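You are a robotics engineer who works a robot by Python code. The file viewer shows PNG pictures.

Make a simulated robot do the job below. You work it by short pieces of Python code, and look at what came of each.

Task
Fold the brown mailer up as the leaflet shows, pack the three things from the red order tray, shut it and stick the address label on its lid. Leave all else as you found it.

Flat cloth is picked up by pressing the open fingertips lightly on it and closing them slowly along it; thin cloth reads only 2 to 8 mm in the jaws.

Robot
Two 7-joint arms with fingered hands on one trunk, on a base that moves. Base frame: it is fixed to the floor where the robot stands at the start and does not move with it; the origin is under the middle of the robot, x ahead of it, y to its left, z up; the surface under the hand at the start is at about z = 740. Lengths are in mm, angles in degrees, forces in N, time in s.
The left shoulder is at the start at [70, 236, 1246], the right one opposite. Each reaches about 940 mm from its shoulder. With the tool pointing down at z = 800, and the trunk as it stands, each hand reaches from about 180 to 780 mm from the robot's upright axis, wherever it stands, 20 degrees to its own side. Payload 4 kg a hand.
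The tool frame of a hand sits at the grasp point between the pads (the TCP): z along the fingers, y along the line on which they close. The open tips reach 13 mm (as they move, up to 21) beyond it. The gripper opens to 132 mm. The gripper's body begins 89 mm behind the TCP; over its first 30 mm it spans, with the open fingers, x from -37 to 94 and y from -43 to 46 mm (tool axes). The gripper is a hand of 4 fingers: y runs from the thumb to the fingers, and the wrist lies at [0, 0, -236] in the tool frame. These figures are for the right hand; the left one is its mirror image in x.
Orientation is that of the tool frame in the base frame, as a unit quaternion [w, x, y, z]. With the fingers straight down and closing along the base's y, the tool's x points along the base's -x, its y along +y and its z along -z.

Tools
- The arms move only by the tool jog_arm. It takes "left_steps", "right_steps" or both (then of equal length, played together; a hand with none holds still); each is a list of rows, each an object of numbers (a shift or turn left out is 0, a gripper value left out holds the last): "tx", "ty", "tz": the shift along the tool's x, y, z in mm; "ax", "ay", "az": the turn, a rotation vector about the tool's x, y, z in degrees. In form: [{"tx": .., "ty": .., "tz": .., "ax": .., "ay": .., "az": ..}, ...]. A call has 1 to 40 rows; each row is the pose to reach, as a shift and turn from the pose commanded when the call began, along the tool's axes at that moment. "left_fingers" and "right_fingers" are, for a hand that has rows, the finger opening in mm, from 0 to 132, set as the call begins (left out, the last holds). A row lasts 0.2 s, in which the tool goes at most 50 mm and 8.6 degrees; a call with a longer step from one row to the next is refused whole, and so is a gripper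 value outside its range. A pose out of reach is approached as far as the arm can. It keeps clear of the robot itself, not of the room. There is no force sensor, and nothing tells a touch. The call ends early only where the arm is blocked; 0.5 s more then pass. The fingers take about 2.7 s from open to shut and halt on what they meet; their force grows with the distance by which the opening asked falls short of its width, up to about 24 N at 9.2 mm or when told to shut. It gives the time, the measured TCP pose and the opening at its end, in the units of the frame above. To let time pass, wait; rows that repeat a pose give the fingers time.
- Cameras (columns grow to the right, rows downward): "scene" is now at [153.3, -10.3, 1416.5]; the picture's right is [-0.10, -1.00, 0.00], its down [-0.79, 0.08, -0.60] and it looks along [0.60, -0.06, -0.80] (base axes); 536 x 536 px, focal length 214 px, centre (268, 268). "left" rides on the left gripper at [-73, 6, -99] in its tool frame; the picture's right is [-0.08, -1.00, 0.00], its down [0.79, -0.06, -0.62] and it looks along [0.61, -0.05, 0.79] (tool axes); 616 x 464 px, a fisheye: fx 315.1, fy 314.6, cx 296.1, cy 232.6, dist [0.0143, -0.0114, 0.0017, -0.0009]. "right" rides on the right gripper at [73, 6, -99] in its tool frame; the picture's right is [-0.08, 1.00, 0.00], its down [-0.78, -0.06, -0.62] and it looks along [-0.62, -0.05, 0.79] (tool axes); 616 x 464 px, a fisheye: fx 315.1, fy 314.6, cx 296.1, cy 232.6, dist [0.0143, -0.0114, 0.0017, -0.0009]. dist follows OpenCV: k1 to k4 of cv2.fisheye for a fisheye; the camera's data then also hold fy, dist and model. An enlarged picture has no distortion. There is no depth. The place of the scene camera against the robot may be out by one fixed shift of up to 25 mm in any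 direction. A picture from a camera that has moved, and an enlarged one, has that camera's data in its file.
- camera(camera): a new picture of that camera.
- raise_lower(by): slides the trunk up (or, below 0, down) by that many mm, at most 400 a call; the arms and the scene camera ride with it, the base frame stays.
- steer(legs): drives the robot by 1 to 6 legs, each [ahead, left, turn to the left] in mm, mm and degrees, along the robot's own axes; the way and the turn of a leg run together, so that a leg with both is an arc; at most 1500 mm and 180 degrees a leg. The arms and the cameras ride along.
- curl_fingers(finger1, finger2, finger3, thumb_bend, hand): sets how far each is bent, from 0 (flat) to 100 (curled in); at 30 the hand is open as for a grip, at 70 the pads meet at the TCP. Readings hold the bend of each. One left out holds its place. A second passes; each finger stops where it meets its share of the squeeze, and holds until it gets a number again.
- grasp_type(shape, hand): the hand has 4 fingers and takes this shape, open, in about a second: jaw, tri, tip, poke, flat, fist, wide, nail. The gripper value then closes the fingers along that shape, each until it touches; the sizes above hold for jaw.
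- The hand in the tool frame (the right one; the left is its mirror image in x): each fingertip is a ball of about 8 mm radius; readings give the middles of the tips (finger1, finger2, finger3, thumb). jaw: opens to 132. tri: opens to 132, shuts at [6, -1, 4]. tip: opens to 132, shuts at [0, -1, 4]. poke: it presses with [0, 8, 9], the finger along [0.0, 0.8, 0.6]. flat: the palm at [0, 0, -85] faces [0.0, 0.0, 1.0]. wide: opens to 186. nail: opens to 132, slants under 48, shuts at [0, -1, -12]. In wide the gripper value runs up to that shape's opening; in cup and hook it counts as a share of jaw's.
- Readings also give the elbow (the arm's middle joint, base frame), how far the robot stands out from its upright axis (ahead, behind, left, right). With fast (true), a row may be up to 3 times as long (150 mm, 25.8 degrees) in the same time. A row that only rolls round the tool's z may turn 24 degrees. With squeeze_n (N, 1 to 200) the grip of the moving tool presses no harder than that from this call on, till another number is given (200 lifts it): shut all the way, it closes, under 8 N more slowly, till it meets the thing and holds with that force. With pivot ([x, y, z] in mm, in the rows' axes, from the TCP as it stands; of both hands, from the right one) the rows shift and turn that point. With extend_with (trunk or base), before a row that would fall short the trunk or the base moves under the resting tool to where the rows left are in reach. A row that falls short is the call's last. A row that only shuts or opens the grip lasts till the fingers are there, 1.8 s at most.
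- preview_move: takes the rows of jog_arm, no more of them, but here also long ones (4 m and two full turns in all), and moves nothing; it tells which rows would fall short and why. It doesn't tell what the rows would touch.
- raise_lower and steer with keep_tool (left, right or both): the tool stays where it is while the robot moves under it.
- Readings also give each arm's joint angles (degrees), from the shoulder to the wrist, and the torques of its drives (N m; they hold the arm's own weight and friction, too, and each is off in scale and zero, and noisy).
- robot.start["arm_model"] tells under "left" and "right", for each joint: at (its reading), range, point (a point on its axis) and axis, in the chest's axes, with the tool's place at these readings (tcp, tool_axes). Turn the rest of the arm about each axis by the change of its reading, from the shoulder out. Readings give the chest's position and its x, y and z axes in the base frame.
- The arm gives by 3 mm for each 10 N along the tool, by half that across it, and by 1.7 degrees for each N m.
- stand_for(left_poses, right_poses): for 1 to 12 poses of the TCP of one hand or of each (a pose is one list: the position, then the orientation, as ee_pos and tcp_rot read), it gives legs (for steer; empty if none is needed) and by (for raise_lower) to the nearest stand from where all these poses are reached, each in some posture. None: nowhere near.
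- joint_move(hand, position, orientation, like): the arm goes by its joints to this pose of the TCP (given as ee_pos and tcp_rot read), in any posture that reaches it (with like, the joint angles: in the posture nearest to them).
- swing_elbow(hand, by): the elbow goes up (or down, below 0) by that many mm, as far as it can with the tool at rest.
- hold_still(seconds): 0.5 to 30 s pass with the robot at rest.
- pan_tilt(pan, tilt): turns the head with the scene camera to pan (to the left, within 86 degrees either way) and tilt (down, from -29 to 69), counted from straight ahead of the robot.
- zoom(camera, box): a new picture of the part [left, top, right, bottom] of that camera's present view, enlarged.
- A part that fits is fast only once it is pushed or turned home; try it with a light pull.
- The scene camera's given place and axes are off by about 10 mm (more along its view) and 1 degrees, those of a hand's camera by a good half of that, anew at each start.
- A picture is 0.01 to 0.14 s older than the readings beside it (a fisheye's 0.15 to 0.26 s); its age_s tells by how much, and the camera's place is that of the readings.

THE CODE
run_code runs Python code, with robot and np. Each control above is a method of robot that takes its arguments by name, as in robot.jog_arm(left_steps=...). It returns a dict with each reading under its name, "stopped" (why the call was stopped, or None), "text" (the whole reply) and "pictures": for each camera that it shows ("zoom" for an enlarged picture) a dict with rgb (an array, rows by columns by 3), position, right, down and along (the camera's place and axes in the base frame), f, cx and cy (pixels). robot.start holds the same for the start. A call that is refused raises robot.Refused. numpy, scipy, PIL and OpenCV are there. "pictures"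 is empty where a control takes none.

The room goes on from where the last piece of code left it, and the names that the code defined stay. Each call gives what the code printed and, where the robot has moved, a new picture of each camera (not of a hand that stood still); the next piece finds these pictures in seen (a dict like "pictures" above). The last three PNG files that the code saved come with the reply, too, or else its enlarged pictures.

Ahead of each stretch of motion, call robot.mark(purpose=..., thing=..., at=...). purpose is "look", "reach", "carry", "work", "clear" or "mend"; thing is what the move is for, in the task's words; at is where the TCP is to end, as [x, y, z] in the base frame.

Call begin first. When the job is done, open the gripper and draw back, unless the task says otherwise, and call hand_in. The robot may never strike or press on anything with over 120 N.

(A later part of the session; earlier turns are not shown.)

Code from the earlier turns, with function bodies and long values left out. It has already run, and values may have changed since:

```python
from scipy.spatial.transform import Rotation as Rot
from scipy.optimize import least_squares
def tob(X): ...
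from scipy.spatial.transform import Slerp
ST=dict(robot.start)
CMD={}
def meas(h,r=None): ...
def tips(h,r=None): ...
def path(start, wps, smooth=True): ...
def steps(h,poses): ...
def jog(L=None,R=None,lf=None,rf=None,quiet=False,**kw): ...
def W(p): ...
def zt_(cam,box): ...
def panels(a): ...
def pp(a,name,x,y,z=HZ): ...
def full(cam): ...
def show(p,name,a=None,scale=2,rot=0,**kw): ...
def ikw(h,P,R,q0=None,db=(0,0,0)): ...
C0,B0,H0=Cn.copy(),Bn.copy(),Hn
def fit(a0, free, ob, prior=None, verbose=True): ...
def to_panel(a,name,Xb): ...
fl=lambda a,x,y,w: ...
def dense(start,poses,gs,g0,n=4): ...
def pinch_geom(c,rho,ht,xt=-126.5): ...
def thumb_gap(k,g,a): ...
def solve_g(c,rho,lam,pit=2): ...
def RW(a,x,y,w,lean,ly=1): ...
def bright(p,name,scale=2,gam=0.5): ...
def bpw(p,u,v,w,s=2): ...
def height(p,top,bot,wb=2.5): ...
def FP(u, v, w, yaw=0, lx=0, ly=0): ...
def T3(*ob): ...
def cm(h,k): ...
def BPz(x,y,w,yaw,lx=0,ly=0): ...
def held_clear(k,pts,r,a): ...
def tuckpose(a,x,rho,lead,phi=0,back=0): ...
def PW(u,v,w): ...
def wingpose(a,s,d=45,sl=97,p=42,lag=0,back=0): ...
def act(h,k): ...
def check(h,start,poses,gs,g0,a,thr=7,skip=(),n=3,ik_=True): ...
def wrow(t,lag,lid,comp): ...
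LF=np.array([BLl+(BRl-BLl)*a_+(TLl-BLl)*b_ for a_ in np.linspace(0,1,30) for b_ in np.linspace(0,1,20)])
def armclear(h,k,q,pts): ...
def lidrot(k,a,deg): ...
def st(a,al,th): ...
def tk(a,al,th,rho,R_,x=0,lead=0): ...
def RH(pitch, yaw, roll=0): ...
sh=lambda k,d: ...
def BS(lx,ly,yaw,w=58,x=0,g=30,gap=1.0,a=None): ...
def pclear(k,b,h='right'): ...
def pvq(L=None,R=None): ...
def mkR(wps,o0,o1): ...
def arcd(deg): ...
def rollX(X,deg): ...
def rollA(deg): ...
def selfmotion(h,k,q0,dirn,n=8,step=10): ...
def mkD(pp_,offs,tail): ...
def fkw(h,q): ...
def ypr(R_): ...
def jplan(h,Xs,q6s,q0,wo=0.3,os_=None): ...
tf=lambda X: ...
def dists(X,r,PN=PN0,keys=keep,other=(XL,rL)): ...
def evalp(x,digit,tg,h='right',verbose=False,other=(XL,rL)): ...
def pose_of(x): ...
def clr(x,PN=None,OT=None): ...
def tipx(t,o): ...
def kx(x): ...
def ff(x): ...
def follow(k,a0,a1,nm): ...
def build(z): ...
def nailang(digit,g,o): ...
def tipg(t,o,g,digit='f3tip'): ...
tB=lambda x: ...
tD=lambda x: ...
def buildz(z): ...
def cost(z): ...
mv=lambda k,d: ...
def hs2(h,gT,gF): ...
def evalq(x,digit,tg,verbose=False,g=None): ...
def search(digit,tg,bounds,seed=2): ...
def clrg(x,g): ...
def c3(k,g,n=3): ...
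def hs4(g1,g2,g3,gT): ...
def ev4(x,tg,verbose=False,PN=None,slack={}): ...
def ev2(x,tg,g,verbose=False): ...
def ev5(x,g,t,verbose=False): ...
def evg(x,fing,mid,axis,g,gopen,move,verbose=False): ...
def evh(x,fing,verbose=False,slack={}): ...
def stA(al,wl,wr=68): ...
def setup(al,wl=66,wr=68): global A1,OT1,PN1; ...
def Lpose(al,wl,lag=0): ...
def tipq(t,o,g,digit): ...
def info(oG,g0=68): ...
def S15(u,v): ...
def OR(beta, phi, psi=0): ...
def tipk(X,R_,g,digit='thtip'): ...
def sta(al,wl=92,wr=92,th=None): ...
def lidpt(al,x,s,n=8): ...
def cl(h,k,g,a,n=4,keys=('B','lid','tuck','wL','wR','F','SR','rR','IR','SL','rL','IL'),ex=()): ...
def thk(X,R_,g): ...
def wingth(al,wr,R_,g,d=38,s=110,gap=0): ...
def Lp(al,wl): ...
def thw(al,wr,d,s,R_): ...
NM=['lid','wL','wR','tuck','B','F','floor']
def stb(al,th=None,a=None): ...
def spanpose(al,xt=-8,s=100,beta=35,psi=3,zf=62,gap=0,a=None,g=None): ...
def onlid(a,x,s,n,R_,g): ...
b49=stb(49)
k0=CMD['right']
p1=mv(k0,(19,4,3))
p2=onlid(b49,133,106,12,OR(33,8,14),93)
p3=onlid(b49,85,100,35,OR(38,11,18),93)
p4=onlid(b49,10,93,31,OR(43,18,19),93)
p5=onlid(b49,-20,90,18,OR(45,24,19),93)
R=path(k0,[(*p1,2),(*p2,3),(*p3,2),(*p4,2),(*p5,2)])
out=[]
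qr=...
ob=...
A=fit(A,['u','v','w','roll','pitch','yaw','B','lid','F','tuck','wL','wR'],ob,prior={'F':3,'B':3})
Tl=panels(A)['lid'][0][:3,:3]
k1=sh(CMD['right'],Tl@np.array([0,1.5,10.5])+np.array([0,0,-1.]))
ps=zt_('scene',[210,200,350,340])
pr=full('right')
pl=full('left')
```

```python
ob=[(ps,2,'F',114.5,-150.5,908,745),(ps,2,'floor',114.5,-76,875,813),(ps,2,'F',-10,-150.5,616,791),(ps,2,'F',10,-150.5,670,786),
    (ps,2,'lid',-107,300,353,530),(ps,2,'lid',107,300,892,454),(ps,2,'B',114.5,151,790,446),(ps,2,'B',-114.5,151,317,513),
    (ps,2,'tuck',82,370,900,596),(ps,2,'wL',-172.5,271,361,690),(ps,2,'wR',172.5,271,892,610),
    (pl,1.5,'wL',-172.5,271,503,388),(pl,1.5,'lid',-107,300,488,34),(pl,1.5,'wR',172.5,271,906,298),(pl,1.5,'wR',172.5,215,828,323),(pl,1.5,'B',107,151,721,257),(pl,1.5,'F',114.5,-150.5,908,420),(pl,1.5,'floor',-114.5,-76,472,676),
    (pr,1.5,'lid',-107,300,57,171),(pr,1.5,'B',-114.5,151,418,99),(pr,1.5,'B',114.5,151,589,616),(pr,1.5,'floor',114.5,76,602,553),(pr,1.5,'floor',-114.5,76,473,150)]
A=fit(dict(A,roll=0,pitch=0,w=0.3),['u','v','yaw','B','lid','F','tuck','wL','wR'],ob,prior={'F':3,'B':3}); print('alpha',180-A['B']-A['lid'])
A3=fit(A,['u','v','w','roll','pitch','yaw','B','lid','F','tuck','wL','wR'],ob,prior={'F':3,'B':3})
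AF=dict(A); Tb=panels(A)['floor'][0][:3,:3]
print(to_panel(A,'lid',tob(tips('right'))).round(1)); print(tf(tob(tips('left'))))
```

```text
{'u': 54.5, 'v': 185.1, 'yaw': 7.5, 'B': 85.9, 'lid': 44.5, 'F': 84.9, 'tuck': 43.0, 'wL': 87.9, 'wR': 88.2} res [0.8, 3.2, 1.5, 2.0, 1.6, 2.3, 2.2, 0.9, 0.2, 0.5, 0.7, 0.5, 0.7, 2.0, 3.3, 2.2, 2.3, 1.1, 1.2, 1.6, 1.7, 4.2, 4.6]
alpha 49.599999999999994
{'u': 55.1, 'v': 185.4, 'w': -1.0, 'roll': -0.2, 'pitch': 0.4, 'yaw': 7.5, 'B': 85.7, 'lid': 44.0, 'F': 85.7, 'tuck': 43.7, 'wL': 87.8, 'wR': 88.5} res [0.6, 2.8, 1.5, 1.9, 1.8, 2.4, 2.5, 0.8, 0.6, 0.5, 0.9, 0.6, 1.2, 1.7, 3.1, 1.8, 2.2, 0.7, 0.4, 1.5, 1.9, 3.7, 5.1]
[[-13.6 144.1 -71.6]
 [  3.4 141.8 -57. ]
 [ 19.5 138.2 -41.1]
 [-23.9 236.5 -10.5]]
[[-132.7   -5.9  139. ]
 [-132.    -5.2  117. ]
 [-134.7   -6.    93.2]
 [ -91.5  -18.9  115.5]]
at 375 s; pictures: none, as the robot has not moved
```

```python
TR=np.array(ST['right_fingertips'],float); TL=np.array(ST['left_fingertips'],float)
offR=(meas('right')[0]-CMD['right'][0]); offL=(meas('left')[0]-CMD['left'][0])
def thumbpose(al,s,R_,x=-24,n=10.2,a=None): return W(pp(stb(al,a=a),'lid',x,151+s,-n))-R_@TR[3],R_
def span2(al,s,beta=45,zf=66,gap=1,a=None,x=-24):
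    def f(v):
        k=thumbpose(al,s,OR(beta,v[0],v[1]),x=x,a=a); X=to_panel(stb(al,a=a),'B',tob(k[0]+k[1]@TR[2])); return [X[1]-76-zf,X[2]+8.5+gap]
    v=least_squares(f,[25,18.],diff_step=1e-3).x; return v
v30=span2(30,81.5,gap=2); print(v30)
kc=meas('right'); R30=OR(45,*v30); n=13
uu=np.clip((np.arange(1,n+1)-3)/8,0,1); uu=(1-np.cos(np.pi*uu))/2
Rs=Slerp([0,1],Rot.from_matrix(np.array([CMD['right'][1],R30])))(uu).as_matrix()
al0=180-A['B']-A['lid']; als=al0+(30-al0)*uu
d0=CMD['right'][0]-thumbpose(al0,85.5,CMD['right'][1])[0]; print((d0@B0).round(1),(offR@B0).round(1))
R=[(thumbpose(a_,85.5-4*x,R_)[0]+d0,R_) for a_,x,R_ in zip(als,uu,Rs)]
def f3pose(X,R_,frame=False): return (W(X) if frame else W(fl(AF,*X)))-R_@TL[2],R_
cL=lambda k:(k[0]-offL,k[1]); aL=lambda k:(k[0]+offL,k[1])
RLp=RH(15,-8,180); print(ypr(CMD['left'][1]))
l1=mv(CMD['left'],(2,-48,4)); l2=cL(f3pose((-108,-125,118),RH(6,-9,181))); l3=cL(f3pose((-35,-142,160),RH(12,-9,180))); l4=cL(f3pose((22,-103,162),RLp))
L=path(CMD['left'],[(*l1,3),(*l2,3),(*l3,3),(*l4,4)])
qr=ST['right_joint angles']; ql=ST['left_joint angles']
for i in range(n):
    a=stb(als[i]); qr,c1,c2,_,_=armclear('right',R[i],qr,LF); ql=ikw('left',*L[i],ql)[0]
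    print(round(als[i]),np.round(ql).astype(int).tolist(),np.round(qr).astype(int).tolist(),cl('left',aL(L[i]),27,a,2),cl('right',(R[i][0]+offR,R[i][1]),92,a,1,ex=('thtip','th0')),c1)
print(steps('left',L),steps('right',R),pvq(L,R))
```

```text
[28.43159139 21.68397224]
[ 5.   0.4 -0.5] [-5.1 -0.1  1. ]
(1, -8, -179)
50 [-7, 13, -55, 103, 44, 0, 91] [82, 23, -103, 47, -63, 47, 141] [(5, 'wL', 'thtip'), (14, 'SL', 'f3tip')] [(10, 'lid', 'th1')] 107
50 [-10, 13, -55, 104, 44, 1, 89] [82, 23, -103, 47, -63, 47, 141] [(7, 'wL', 'thtip'), (14, 'SL', 'f3tip')] [(10, 'lid', 'th1')] 107
50 [-12, 13, -56, 106, 45, 2, 88] [82, 23, -103, 47, -63, 47, 141] [(14, 'rL', 'f3tip'), (15, 'SL', 'f3tip')] [(10, 'lid', 'th1')] 107
49 [-15, 13, -58, 109, 46, 1, 85] [82, 23, -103, 48, -63, 47, 141] [(16, 'rL', 'f3tip'), (17, 'SL', 'f3tip')] [(11, 'lid', 'th1')] 106
47 [-18, 13, -60, 113, 48, 0, 81] [82, 24, -102, 49, -63, 45, 142] [(24, 'IL', 'f3tip'), (24, 'SL', 'f3tip')] [(11, 'lid', 'th1')] 102
44 [-19, 11, -62, 115, 49, -1, 77] [81, 25, -100, 50, -63, 43, 143] [(26, 'tuck', 'f1tip'), (40, 'SL', 'f3tip')] [(12, 'lid', 'th1')] 97
40 [-20, 7, -64, 116, 51, -4, 72] [80, 27, -98, 52, -63, 41, 145] [(18, 'tuck', 'f1tip'), (58, 'IL', 'f3tip')] [(13, 'lid', 'th1')] 91
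36 [-20, 2, -67, 116, 54, -6, 66] [78, 28, -96, 53, -64, 40, 146] [(24, 'tuck', 'f3tip'), (78, 'IL', 'f30')] [(10, 'B', 'f3tip')] 85
33 [-19, -3, -68, 115, 56, -8, 63] [78, 28, -95, 55, -64, 38, 147] [(23, 'tuck', 'f3tip'), (88, 'lid', 'f2tip')] [(6, 'B', 'f3tip')] 81
31 [-18, -5, -69, 113, 57, -9, 62] [77, 29, -94, 55, -64, 37, 148] [(23, 'tuck', 'f3tip'), (82, 'lid', 'f3tip')] [(4, 'B', 'f30')] 78
30 [-16, -8, -69, 110, 58, -10, 62] [77, 29, -94, 55, -64, 37, 148] [(20, 'tuck', 'f3tip'), (74, 'lid', 'f3tip')] [(3, 'B', 'f30')] 77
30 [-13, -11, -69, 107, 59, -12, 62] [77, 29, -94, 55, -64, 37, 148] [(17, 'tuck', 'f3tip'), (62, 'lid', 'f3tip')] [(3, 'B', 'f30')] 77
30 [-10, -13, -69, 103, 61, -15, 64] [77, 29, -94, 55, -64, 37, 148] [(14, 'tuck', 'f3tip'), (47, 'lid', 'f3tip')] [(3, 'B', 'f30')] 77
(np.float64(33.7), np.float64(2.0)) (np.float64(6.6), np.float64(1.6)) left hand would fall short: row 13 (row 13: the arm would meet the robot's body; short by 20.0 mm and 1.0 degrees; the last pose is in reach with the trunk moved by 50.0 mm; with extend_with the robot looks for a place from which
at 375 s; pictures: scene
```

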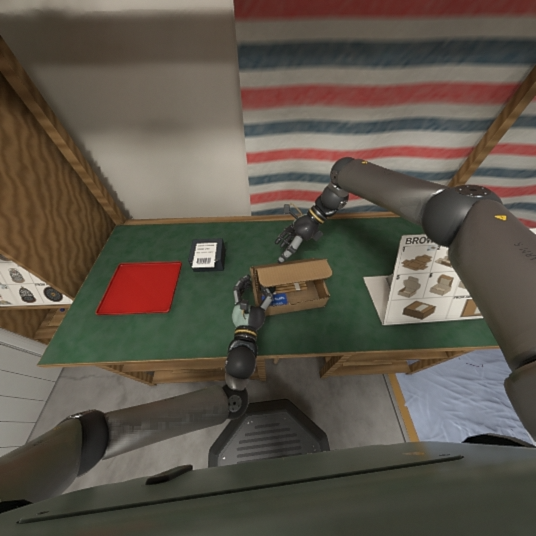

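```python
def tuckpt(al,th,rho,x=8,n=8.5,a=None): return pp(stb(al,th,a=a),'tuck',x,300+rho,-n)
for yw in (-20,-28):
    RLp=RH(15,yw,180)
    l2=cL(f3pose((-108,-125,118),RH(6,-12,181))); l3=cL(f3pose((-42,-140,160),RH(12,yw*0.8,180))); l4=cL(f3pose((8,-100,162),RLp))
    L=path(CMD['left'],[(*l1,3),(*l2,3),(*l3,3),(*l4,4)])
    L2=[cL(f3pose(tuckpt(al,th,rho),RLp,True)) for al,th,rho in [(30,43,50),(30,60,47),(30,80,44),(30,100,41),(24,99,41),(19,97,41)]]
    ql=ST['left_joint angles']
    for k in L: ql=ikw('left',*k,ql)[0]
    print(yw,min(cl('left',aL(k),27,stb(a_),1) for k,a_ in zip(L[3:],als[3:])))
    for k,(al,th) in zip(L2,[(30,43),(30,60),(30,80),(30,100),(24,99),(19,97)]):
        ql=ikw('left',*k,ql)[0]; print('  ',np.round(ql).astype(int).tolist(),tf(tob(aL(k)[0]+k[1]@TL[2])),cl('left',aL(k),27,stb(al,th),3,ex=('f3tip','f30')))
    print(pvq(L+L2,None))
```

```text
-20 [(13, 'tuck', 'f3tip')]
   [-4, 1, -69, 112, 51, -26, 72] [  8.  -98.6 149.3] [(6, 'tuck', 'f31'), (41, 'lid', 'f2tip'), (73, 'F', 'f31')]
   [-3, 2, -69, 110, 50, -25, 75] [  8.  -93.4 136. ] [(8, 'tuck', 'f31'), (32, 'lid', 'f2tip'), (58, 'F', 'f31')]
   [-2, 3, -69, 107, 49, -25, 79] [  8.  -83.6 123.5] [(10, 'tuck', 'f31'), (22, 'lid', 'f2tip'), (44, 'F', 'f31')]
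   [1, 3, -69, 105, 48, -25, 82] [  8.  -71.1 115.7] [(3, 'tuck', 'f2tip'), (7, 'lid', 'f1tip'), (35, 'F', 'f31')]
   [0, 4, -69, 103, 47, -23, 84] [  8.  -75.   99.9] [(1, 'tuck', 'f2tip'), (3, 'lid', 'f1tip'), (19, 'F', 'f31')]
   [-1, 4, -69, 101, 46, -21, 85] [  8.  -77.8  86.8] [(-1, 'tuck', 'f2tip'), (1, 'lid', 'f1tip'), (7, 'F', 'f31')]
every row is in reach
-28 [(13, 'tuck', 'f3tip')]
   [1, 9, -70, 116, 43, -31, 81] [  8.  -98.6 149.3] [(5, 'tuck', 'f31'), (42, 'lid', 'f2tip'), (72, 'F', 'f31')]
   [2, 10, -70, 114, 41, -30, 84] [  8.  -93.4 136. ] [(7, 'tuck', 'f31'), (33, 'lid', 'f2tip'), (58, 'F', 'f31')]
   [3, 10, -69, 111, 39, -29, 87] [  8.  -83.6 123.5] [(8, 'tuck', 'f31'), (22, 'lid', 'f2tip'), (44, 'F', 'f31')]
   [4, 11, -69, 109, 38, -28, 90] [  8.  -71.1 115.7] [(3, 'tuck', 'f2tip'), (8, 'lid', 'f1tip'), (35, 'F', 'f31')]
   [3, 11, -69, 107, 37, -26, 91] [  8.  -75.   99.9] [(1, 'tuck', 'f2tip'), (4, 'lid', 'f1tip'), (19, 'F', 'f31')]
   [2, 11, -68, 105, 37, -24, 91] [  8.  -77.8  86.8] [(0, 'tuck', 'f2tip'), (2, 'lid', 'f1tip'), (6, 'F', 'f31')]
every row is in reach
at 375 s; pictures: scene
```

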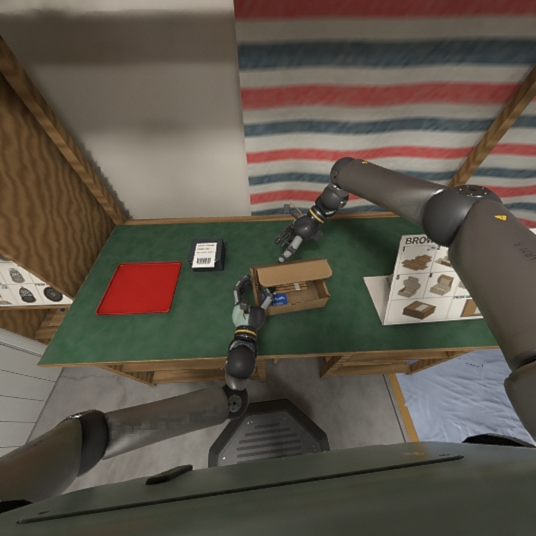

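```python
yw=-21; RLp=RH(15,yw,180)
l2=cL(f3pose((-108,-125,118),RH(6,-12,181))); l3=cL(f3pose((-42,-141,161),RH(12,yw*0.8,180))); l4=cL(f3pose((12,-100,163),RLp))
L=path(CMD['left'],[(*l1,3),(*l2,3),(*l3,3),(*l4,4)])
t=pvq(L,R); print(t); assert 'every row' in t
robot.mark(purpose='reach',thing='tuck flap of the lid',at=L[-1][0].tolist())
r=jog(L,R)
b30=stb(30)
ps=zt_('scene',[210,200,350,340]); show(ps,'s.png',b30,scale=2,names=NM)
pr=full('right'); show(pr,'r.png',b30,scale=1.5,names=NM)
pl=full('left'); show(pl,'l.png',b30,scale=1.5,names=NM)
```

```text
every row is in reach
left tcp [101.1  81.6 186.8] err [-4.   2.6 -1.9] rot err [0.  0.4 0.1] open 26.5 q [7, 5, -79, 114, 61, -32, 75] 
    tips [[84.8, 98.3, 207.8], [84.0, 93.7, 186.2], [80.8, 89.5, 164.2], [123.1, 76.4, 186.1]] bend [62.0, 62.0, 62.0, 62.0]
right tcp [ 47.6 245.3 109.3] err [-3.2 -1.8  3.8] rot err [ 0.  -0.1  0.3] open 91.9 q [76, 30, -90, 57, -67, 33, 148] 
    tips [[40.9, 300.8, 92.1], [58.3, 290.5, 82.1], [74.7, 279.8, 70.2], [30.9, 196.2, 131.5]] bend [42.0, 42.0, 42.0, 42.0]
at 379 s; pictures: scene, right, left, s.png, r.png, l.png
```

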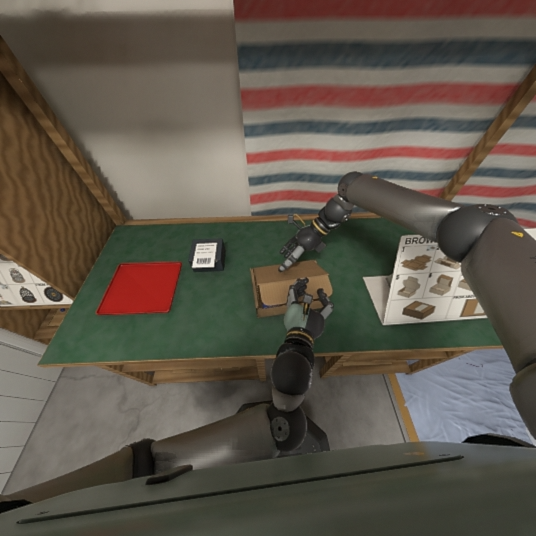

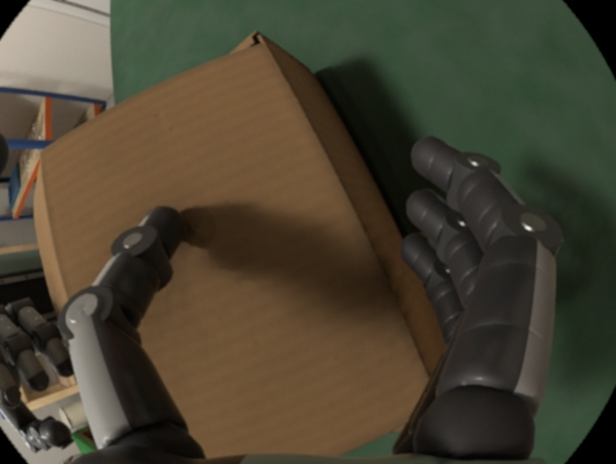

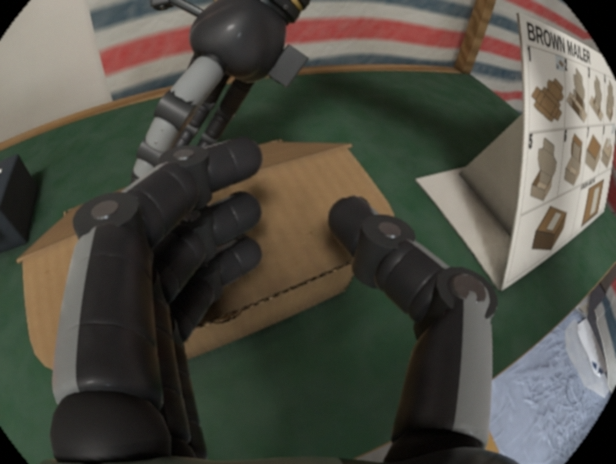

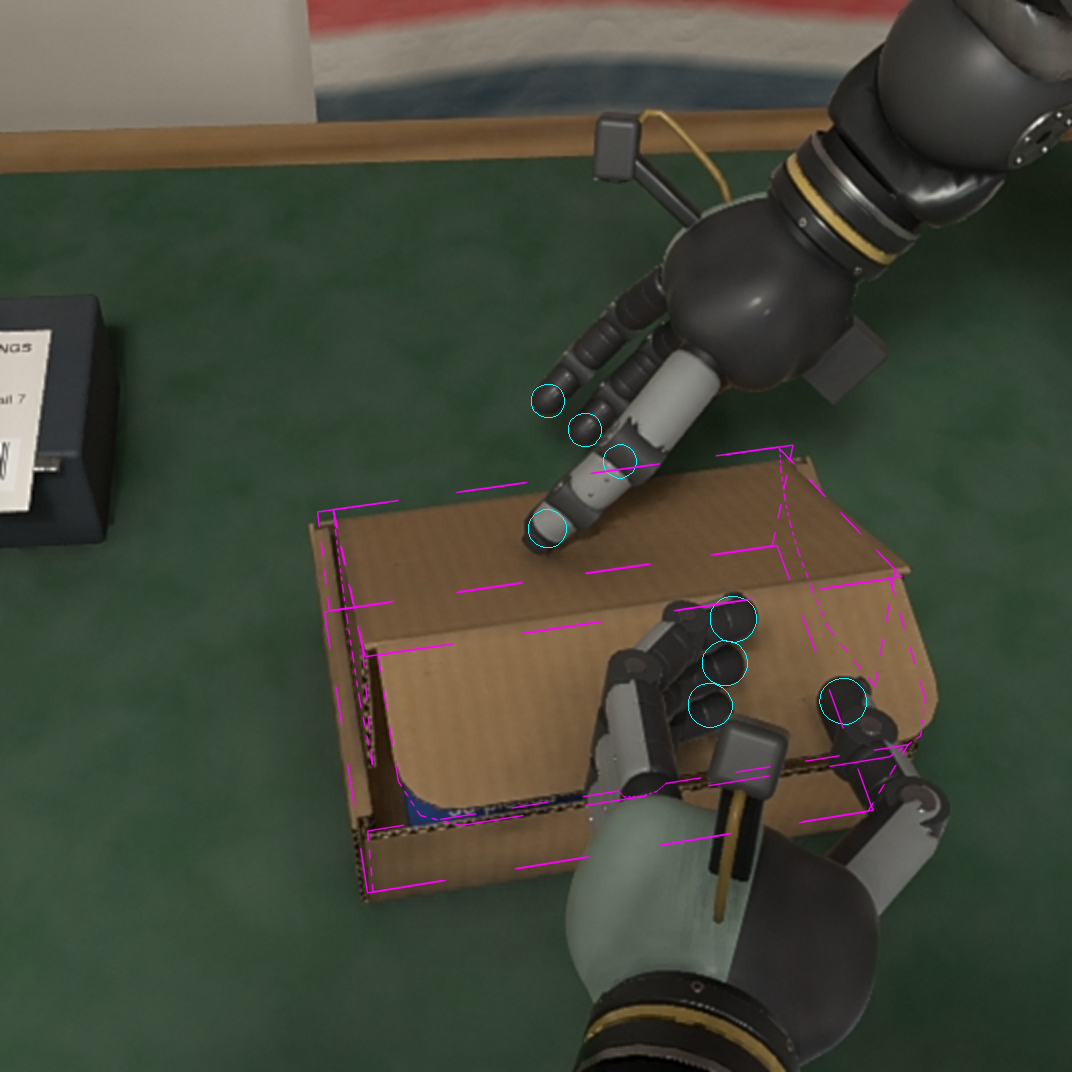

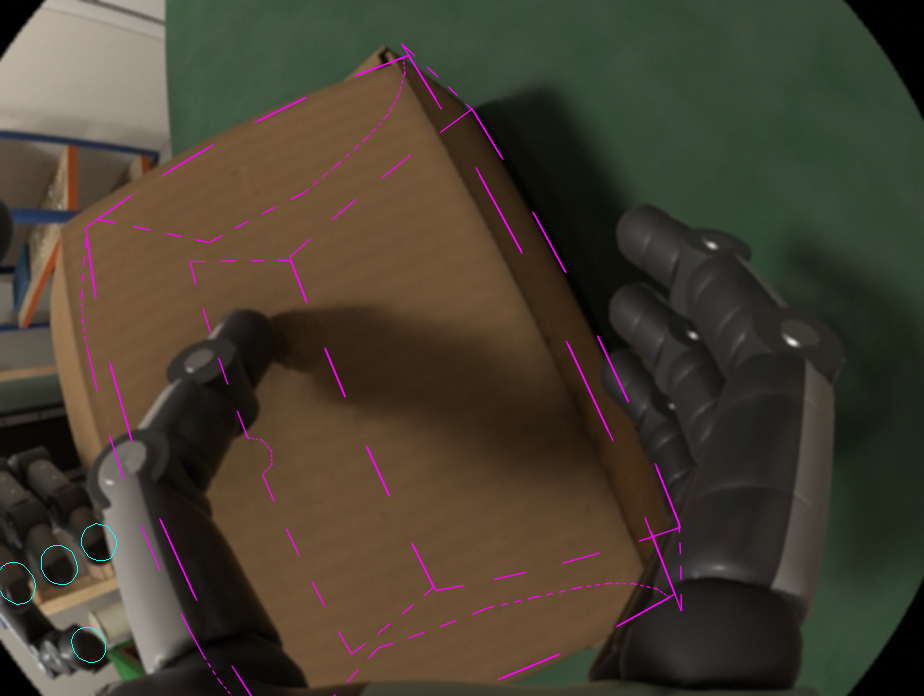

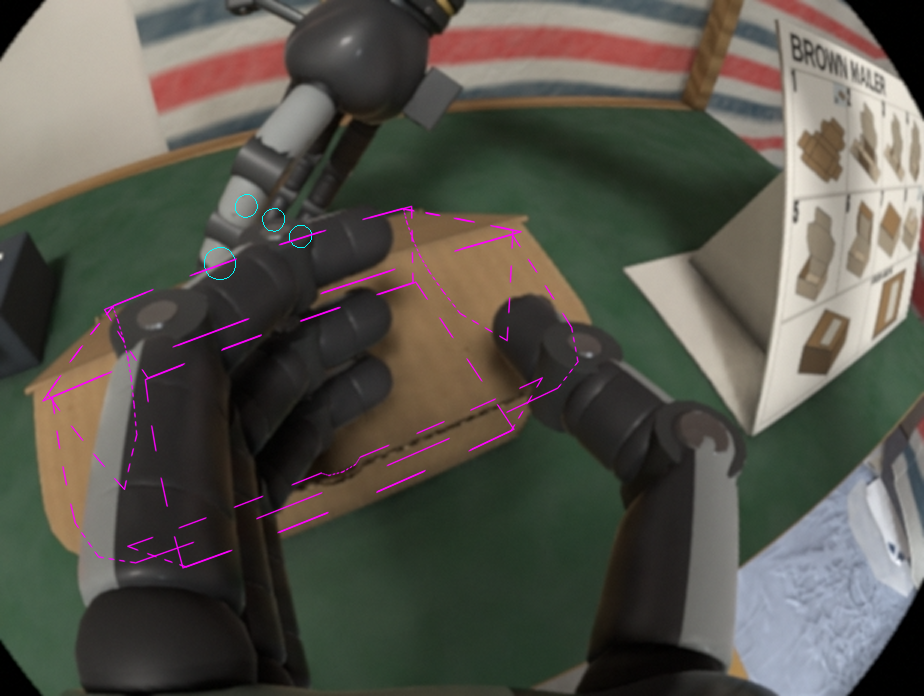

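```python
ob=[(ps,2,'F',-114.5,-150.5,369,835),(ps,2,'floor',-114.5,-76,372,899),
    (ps,2,'lid',-107,300,366,648),(ps,2,'lid',107,300,906,570),(ps,2,'B',114.5,151,803,460),(ps,2,'B',-114.5,151,320,522),
    (ps,2,'tuck',82,370,905,742),(ps,2,'tuck',-82,370,452,810),(ps,2,'wL',-172.5,271,371,762),
    (pl,1.5,'lid',-107,300,28,390),(pl,1.5,'lid',107,300,525,218),(pl,1.5,'B',114.5,151,416,210),(pl,1.5,'floor',114.5,-76,518,432),
    (pr,1.5,'lid',-107,300,68,230),(pr,1.5,'B',-114.5,151,387,50),(pr,1.5,'floor',-114.5,76,468,110)]
A=fit(dict(b30,roll=0,pitch=0,w=0.3),['u','v','yaw','B','lid','F','tuck'],ob,prior={'F':3,'B':4}); print('alpha',180-A['B']-A['lid'])
A3=fit(A,['u','v','w','roll','pitch','yaw','B','lid','F','tuck'],ob,prior={'F':3,'B':4})
print(to_panel(A,'lid',tob(tips('right')))[3].round(1),to_panel(A,'B',tob(tips('right')))[2].round(1)); print(tf(tob(tips('left')))[2],to_panel(A,'tuck',tob(tips('left')))[2].round(1))
show(ps,'s.png',A,scale=2,names=NM); show(pr,'r.png',A,scale=1.5,names=NM); show(pl,'l.png',A,scale=1.5,names=NM)
```

```text
{'u': 55.0, 'v': 181.5, 'yaw': 7.2, 'B': 88.5, 'lid': 57.6, 'F': 85.4, 'tuck': 38.9} res [0.8, 0.8, 1.0, 0.8, 2.8, 0.2, 1.6, 2.9, 1.7, 1.1, 0.9, 0.9, 4.0, 1.0, 2.0, 3.2]
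alpha 33.9
{'u': 55.3, 'v': 180.4, 'w': 3.2, 'roll': -0.1, 'pitch': -1.2, 'yaw': 7.1, 'B': 89.0, 'lid': 58.6, 'F': 83.4, 'tuck': 38.0} res [1.0, 1.7, 1.3, 0.8, 2.8, 0.5, 1.4, 2.5, 1.5, 0.8, 1.2, 0.6, 2.1, 1.5, 1.5, 3.5]
[-22.1 231.6 -10.2] [ 31.9 144.9 -15.8]
[ 14.1 -94.5 163.9] [ 14.1 348.2  -7.1]
at 379 s; pictures: s.png, r.png, l.png
```

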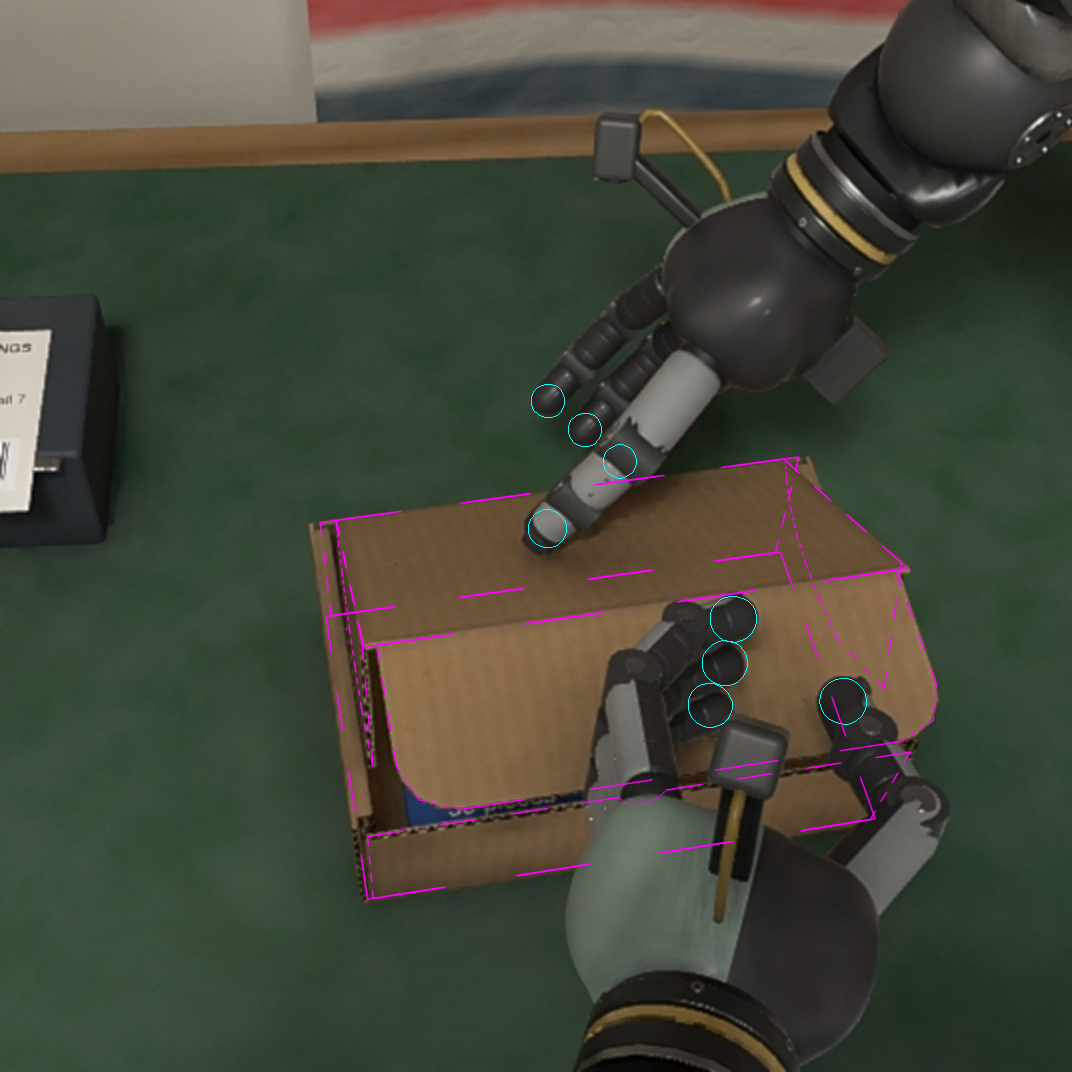

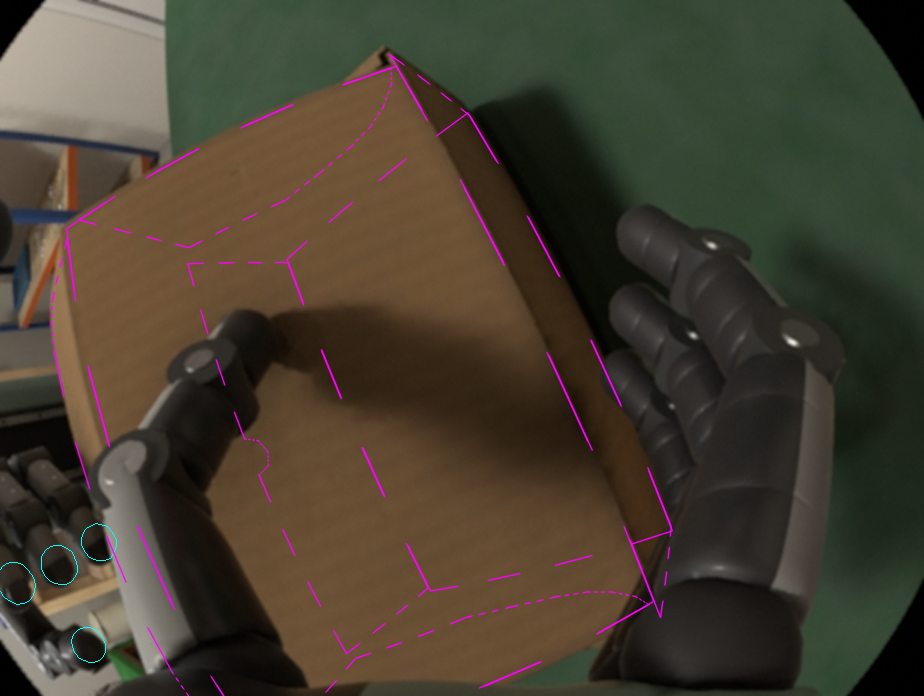

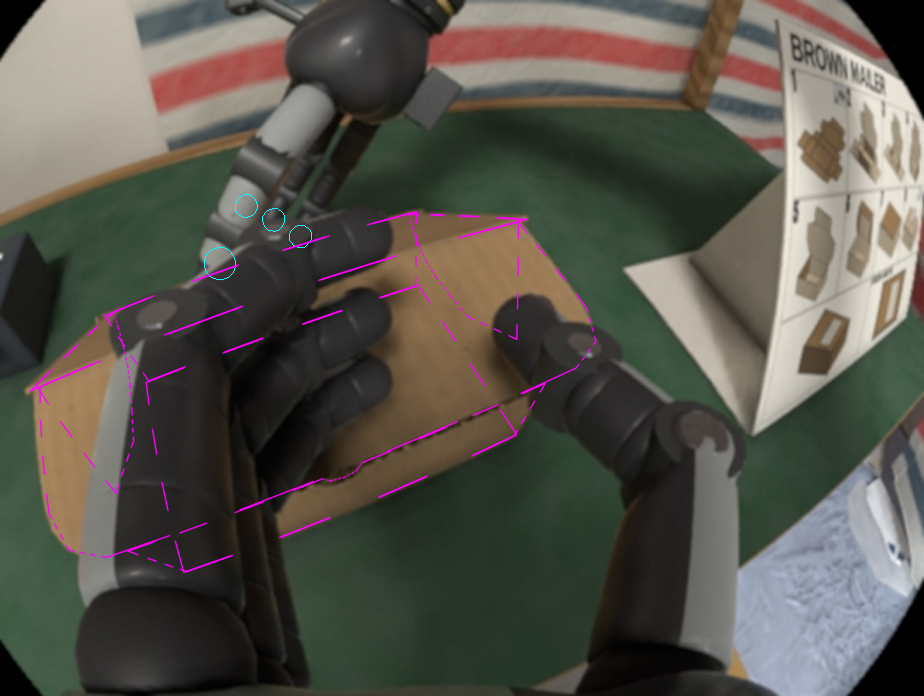

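```python
AF=dict(A); Tb=panels(A)['floor'][0][:3,:3]; offL=(meas('left')[0]-CMD['left'][0]); TL=np.array(ST['left_fingertips'],float)
AS=dict(A,B=87.0)
Tl=panels(A)['lid'][0][:3,:3]
kR=sh(CMD['right'],Tl@np.array([0,0,3.5])+np.array([0,0,-1.5]))
n=11; uu=(1-np.cos(np.pi*np.arange(1,n+1)/n))/2; uu=0.5*uu+0.5*np.arange(1,n+1)/n
als=33.9-3.9*np.clip(np.arange(1,n+1)/3,0,1); gam=5+(73-5)*uu; L=[]
for i in range(n):
    a=dict(A,B=88.5-1.5*uu[i]); R_=RH(15-9*uu[i],-21,180)
    L.append(cL(f3pose(tuckpt(als[i],als[i]+gam[i],48.2-9*uu[i],x=14,n=8,a=a),R_,True)))
R=path(CMD['right'],[(*kR,3)]); R+= [R[-1]]*(n-3)
print([tf(tob(aL(k)[0]+k[1]@TL[2])).tolist() for k in L]); print(cl('left',aL(L[-1]),27,stb(30,103,a=AS),3,ex=('f3tip','f30')))
t=pvq(L,R); print(t,steps('left',L)); assert 'every row' in t
robot.mark(purpose='work',thing='tuck flap: fold it in behind the front wall',at=L[-1][0].tolist())
r=jog(L,R,rf=86)
b=stb(30,103,a=AS)
ps=zt_('scene',[210,200,350,340]); show(ps,'s.png',b,scale=2,names=NM)
pr=full('right'); show(pr,'r.png',b,scale=1.5,names=NM)
pl=full('left'); show(pl,'l.png',b,scale=1.5,names=NM)
```

```text
[[14.0, -96.0, 158.9], [14.0, -97.0, 151.8], [14.0, -97.3, 144.0], [14.0, -95.0, 138.6], [14.0, -91.9, 133.3], [14.0, -88.0, 128.5], [14.0, -83.8, 124.3], [14.0, -79.5, 121.1], [14.0, -75.5, 118.7], [14.0, -72.2, 117.2], [14.0, -69.7, 116.2]]
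[(5, 'tuck', 'f2tip'), (12, 'lid', 'f1tip'), (32, 'F', 'f31')]
every row is in reach (np.float64(7.9), np.float64(1.0))
left tcp [ 98.7 100.5 138.9] err [-1.7  0.2 -1.9] rot err [0.  0.  0.1] open 26.6 q [8, 9, -80, 101, 55, -16, 92] 
    tips [[81.1, 114.0, 161.1], [81.6, 112.6, 139.1], [81.6, 109.8, 115.6], [120.7, 95.4, 138.9]] bend [62.0, 62.0, 64.0, 62.0]
right tcp [ 47.6 242.9 102.8] err [-3.5 -2.2  1.8] rot err [ 0.4 -0.2  0.4] open 85.8 q [75, 30, -89, 57, -66, 33, 148] 
    tips [[40.3, 296.8, 87.6], [57.9, 286.1, 76.7], [74.4, 275.0, 64.9], [31.5, 197.2, 122.5]] bend [44.0, 44.0, 44.0, 44.0]
at 381 s; pictures: scene, right, left, s.png, r.png, l.png
```

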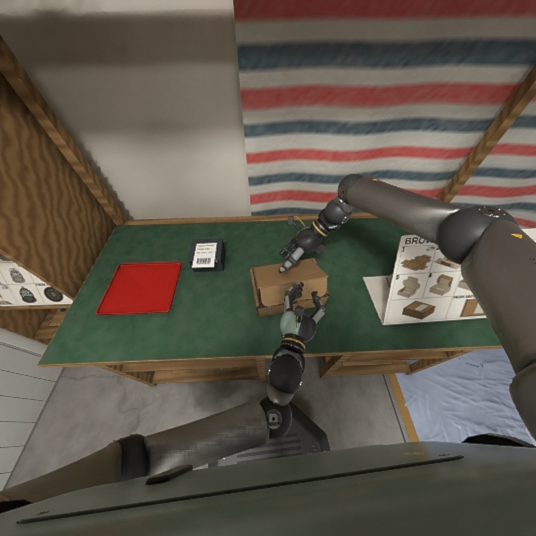

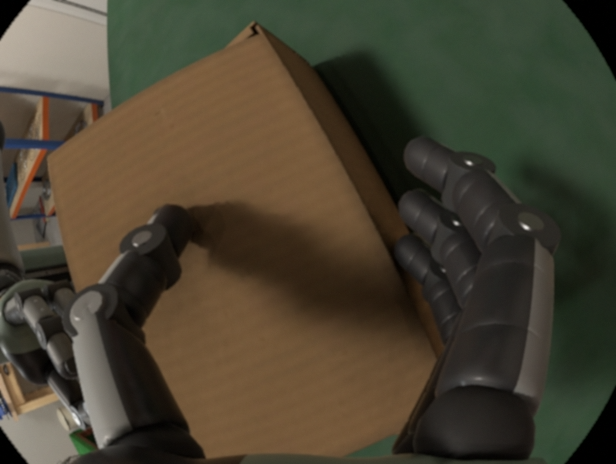

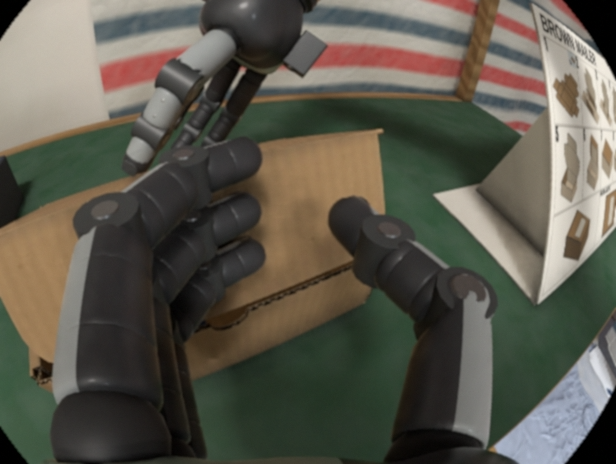

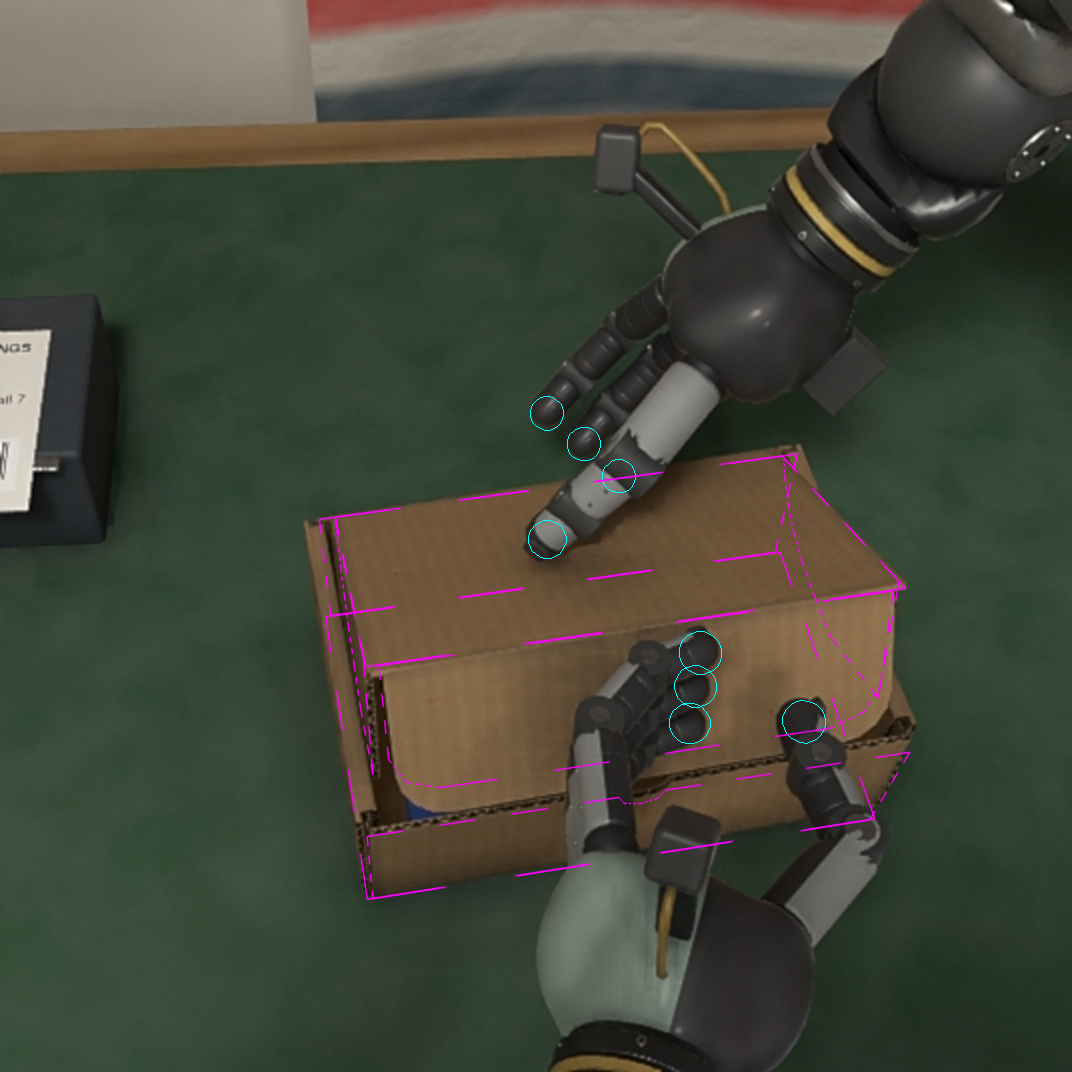

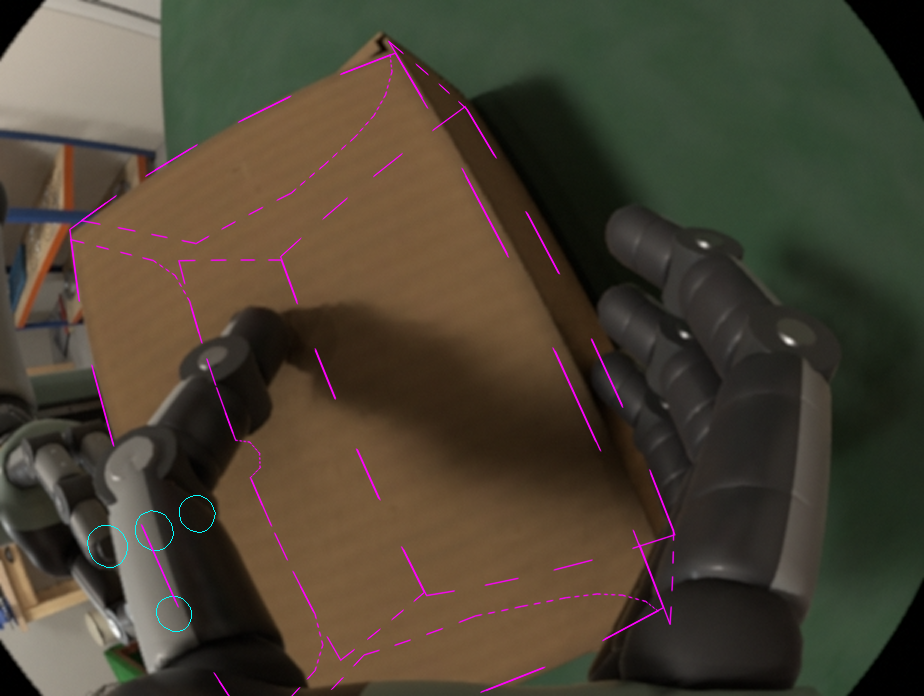

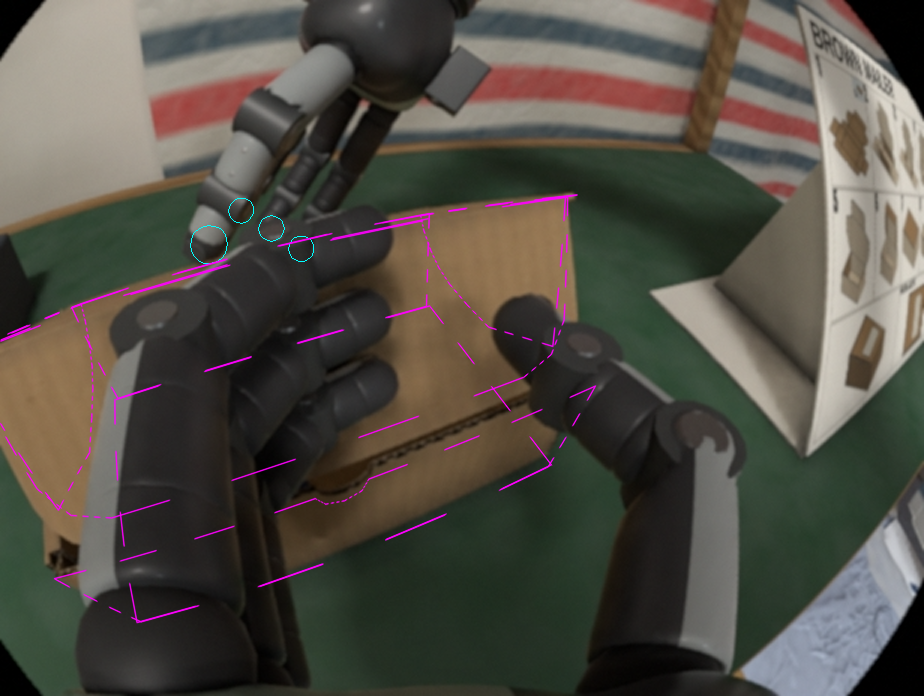

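```python
z1=zt_('scene',[250,285,290,325]); bright(z1,'z1.png',scale=1.6,gam=0.7)
z2=zt_('scene',[298,275,338,315]); bright(z2,'z2.png',scale=1.6,gam=0.7)
z3=zt_('left',[0,230,400,430]); bright(z3,'z3.png',scale=2,gam=0.6)
```

```text
at 381 s; pictures: z1.png, z2.png, z3.png
```

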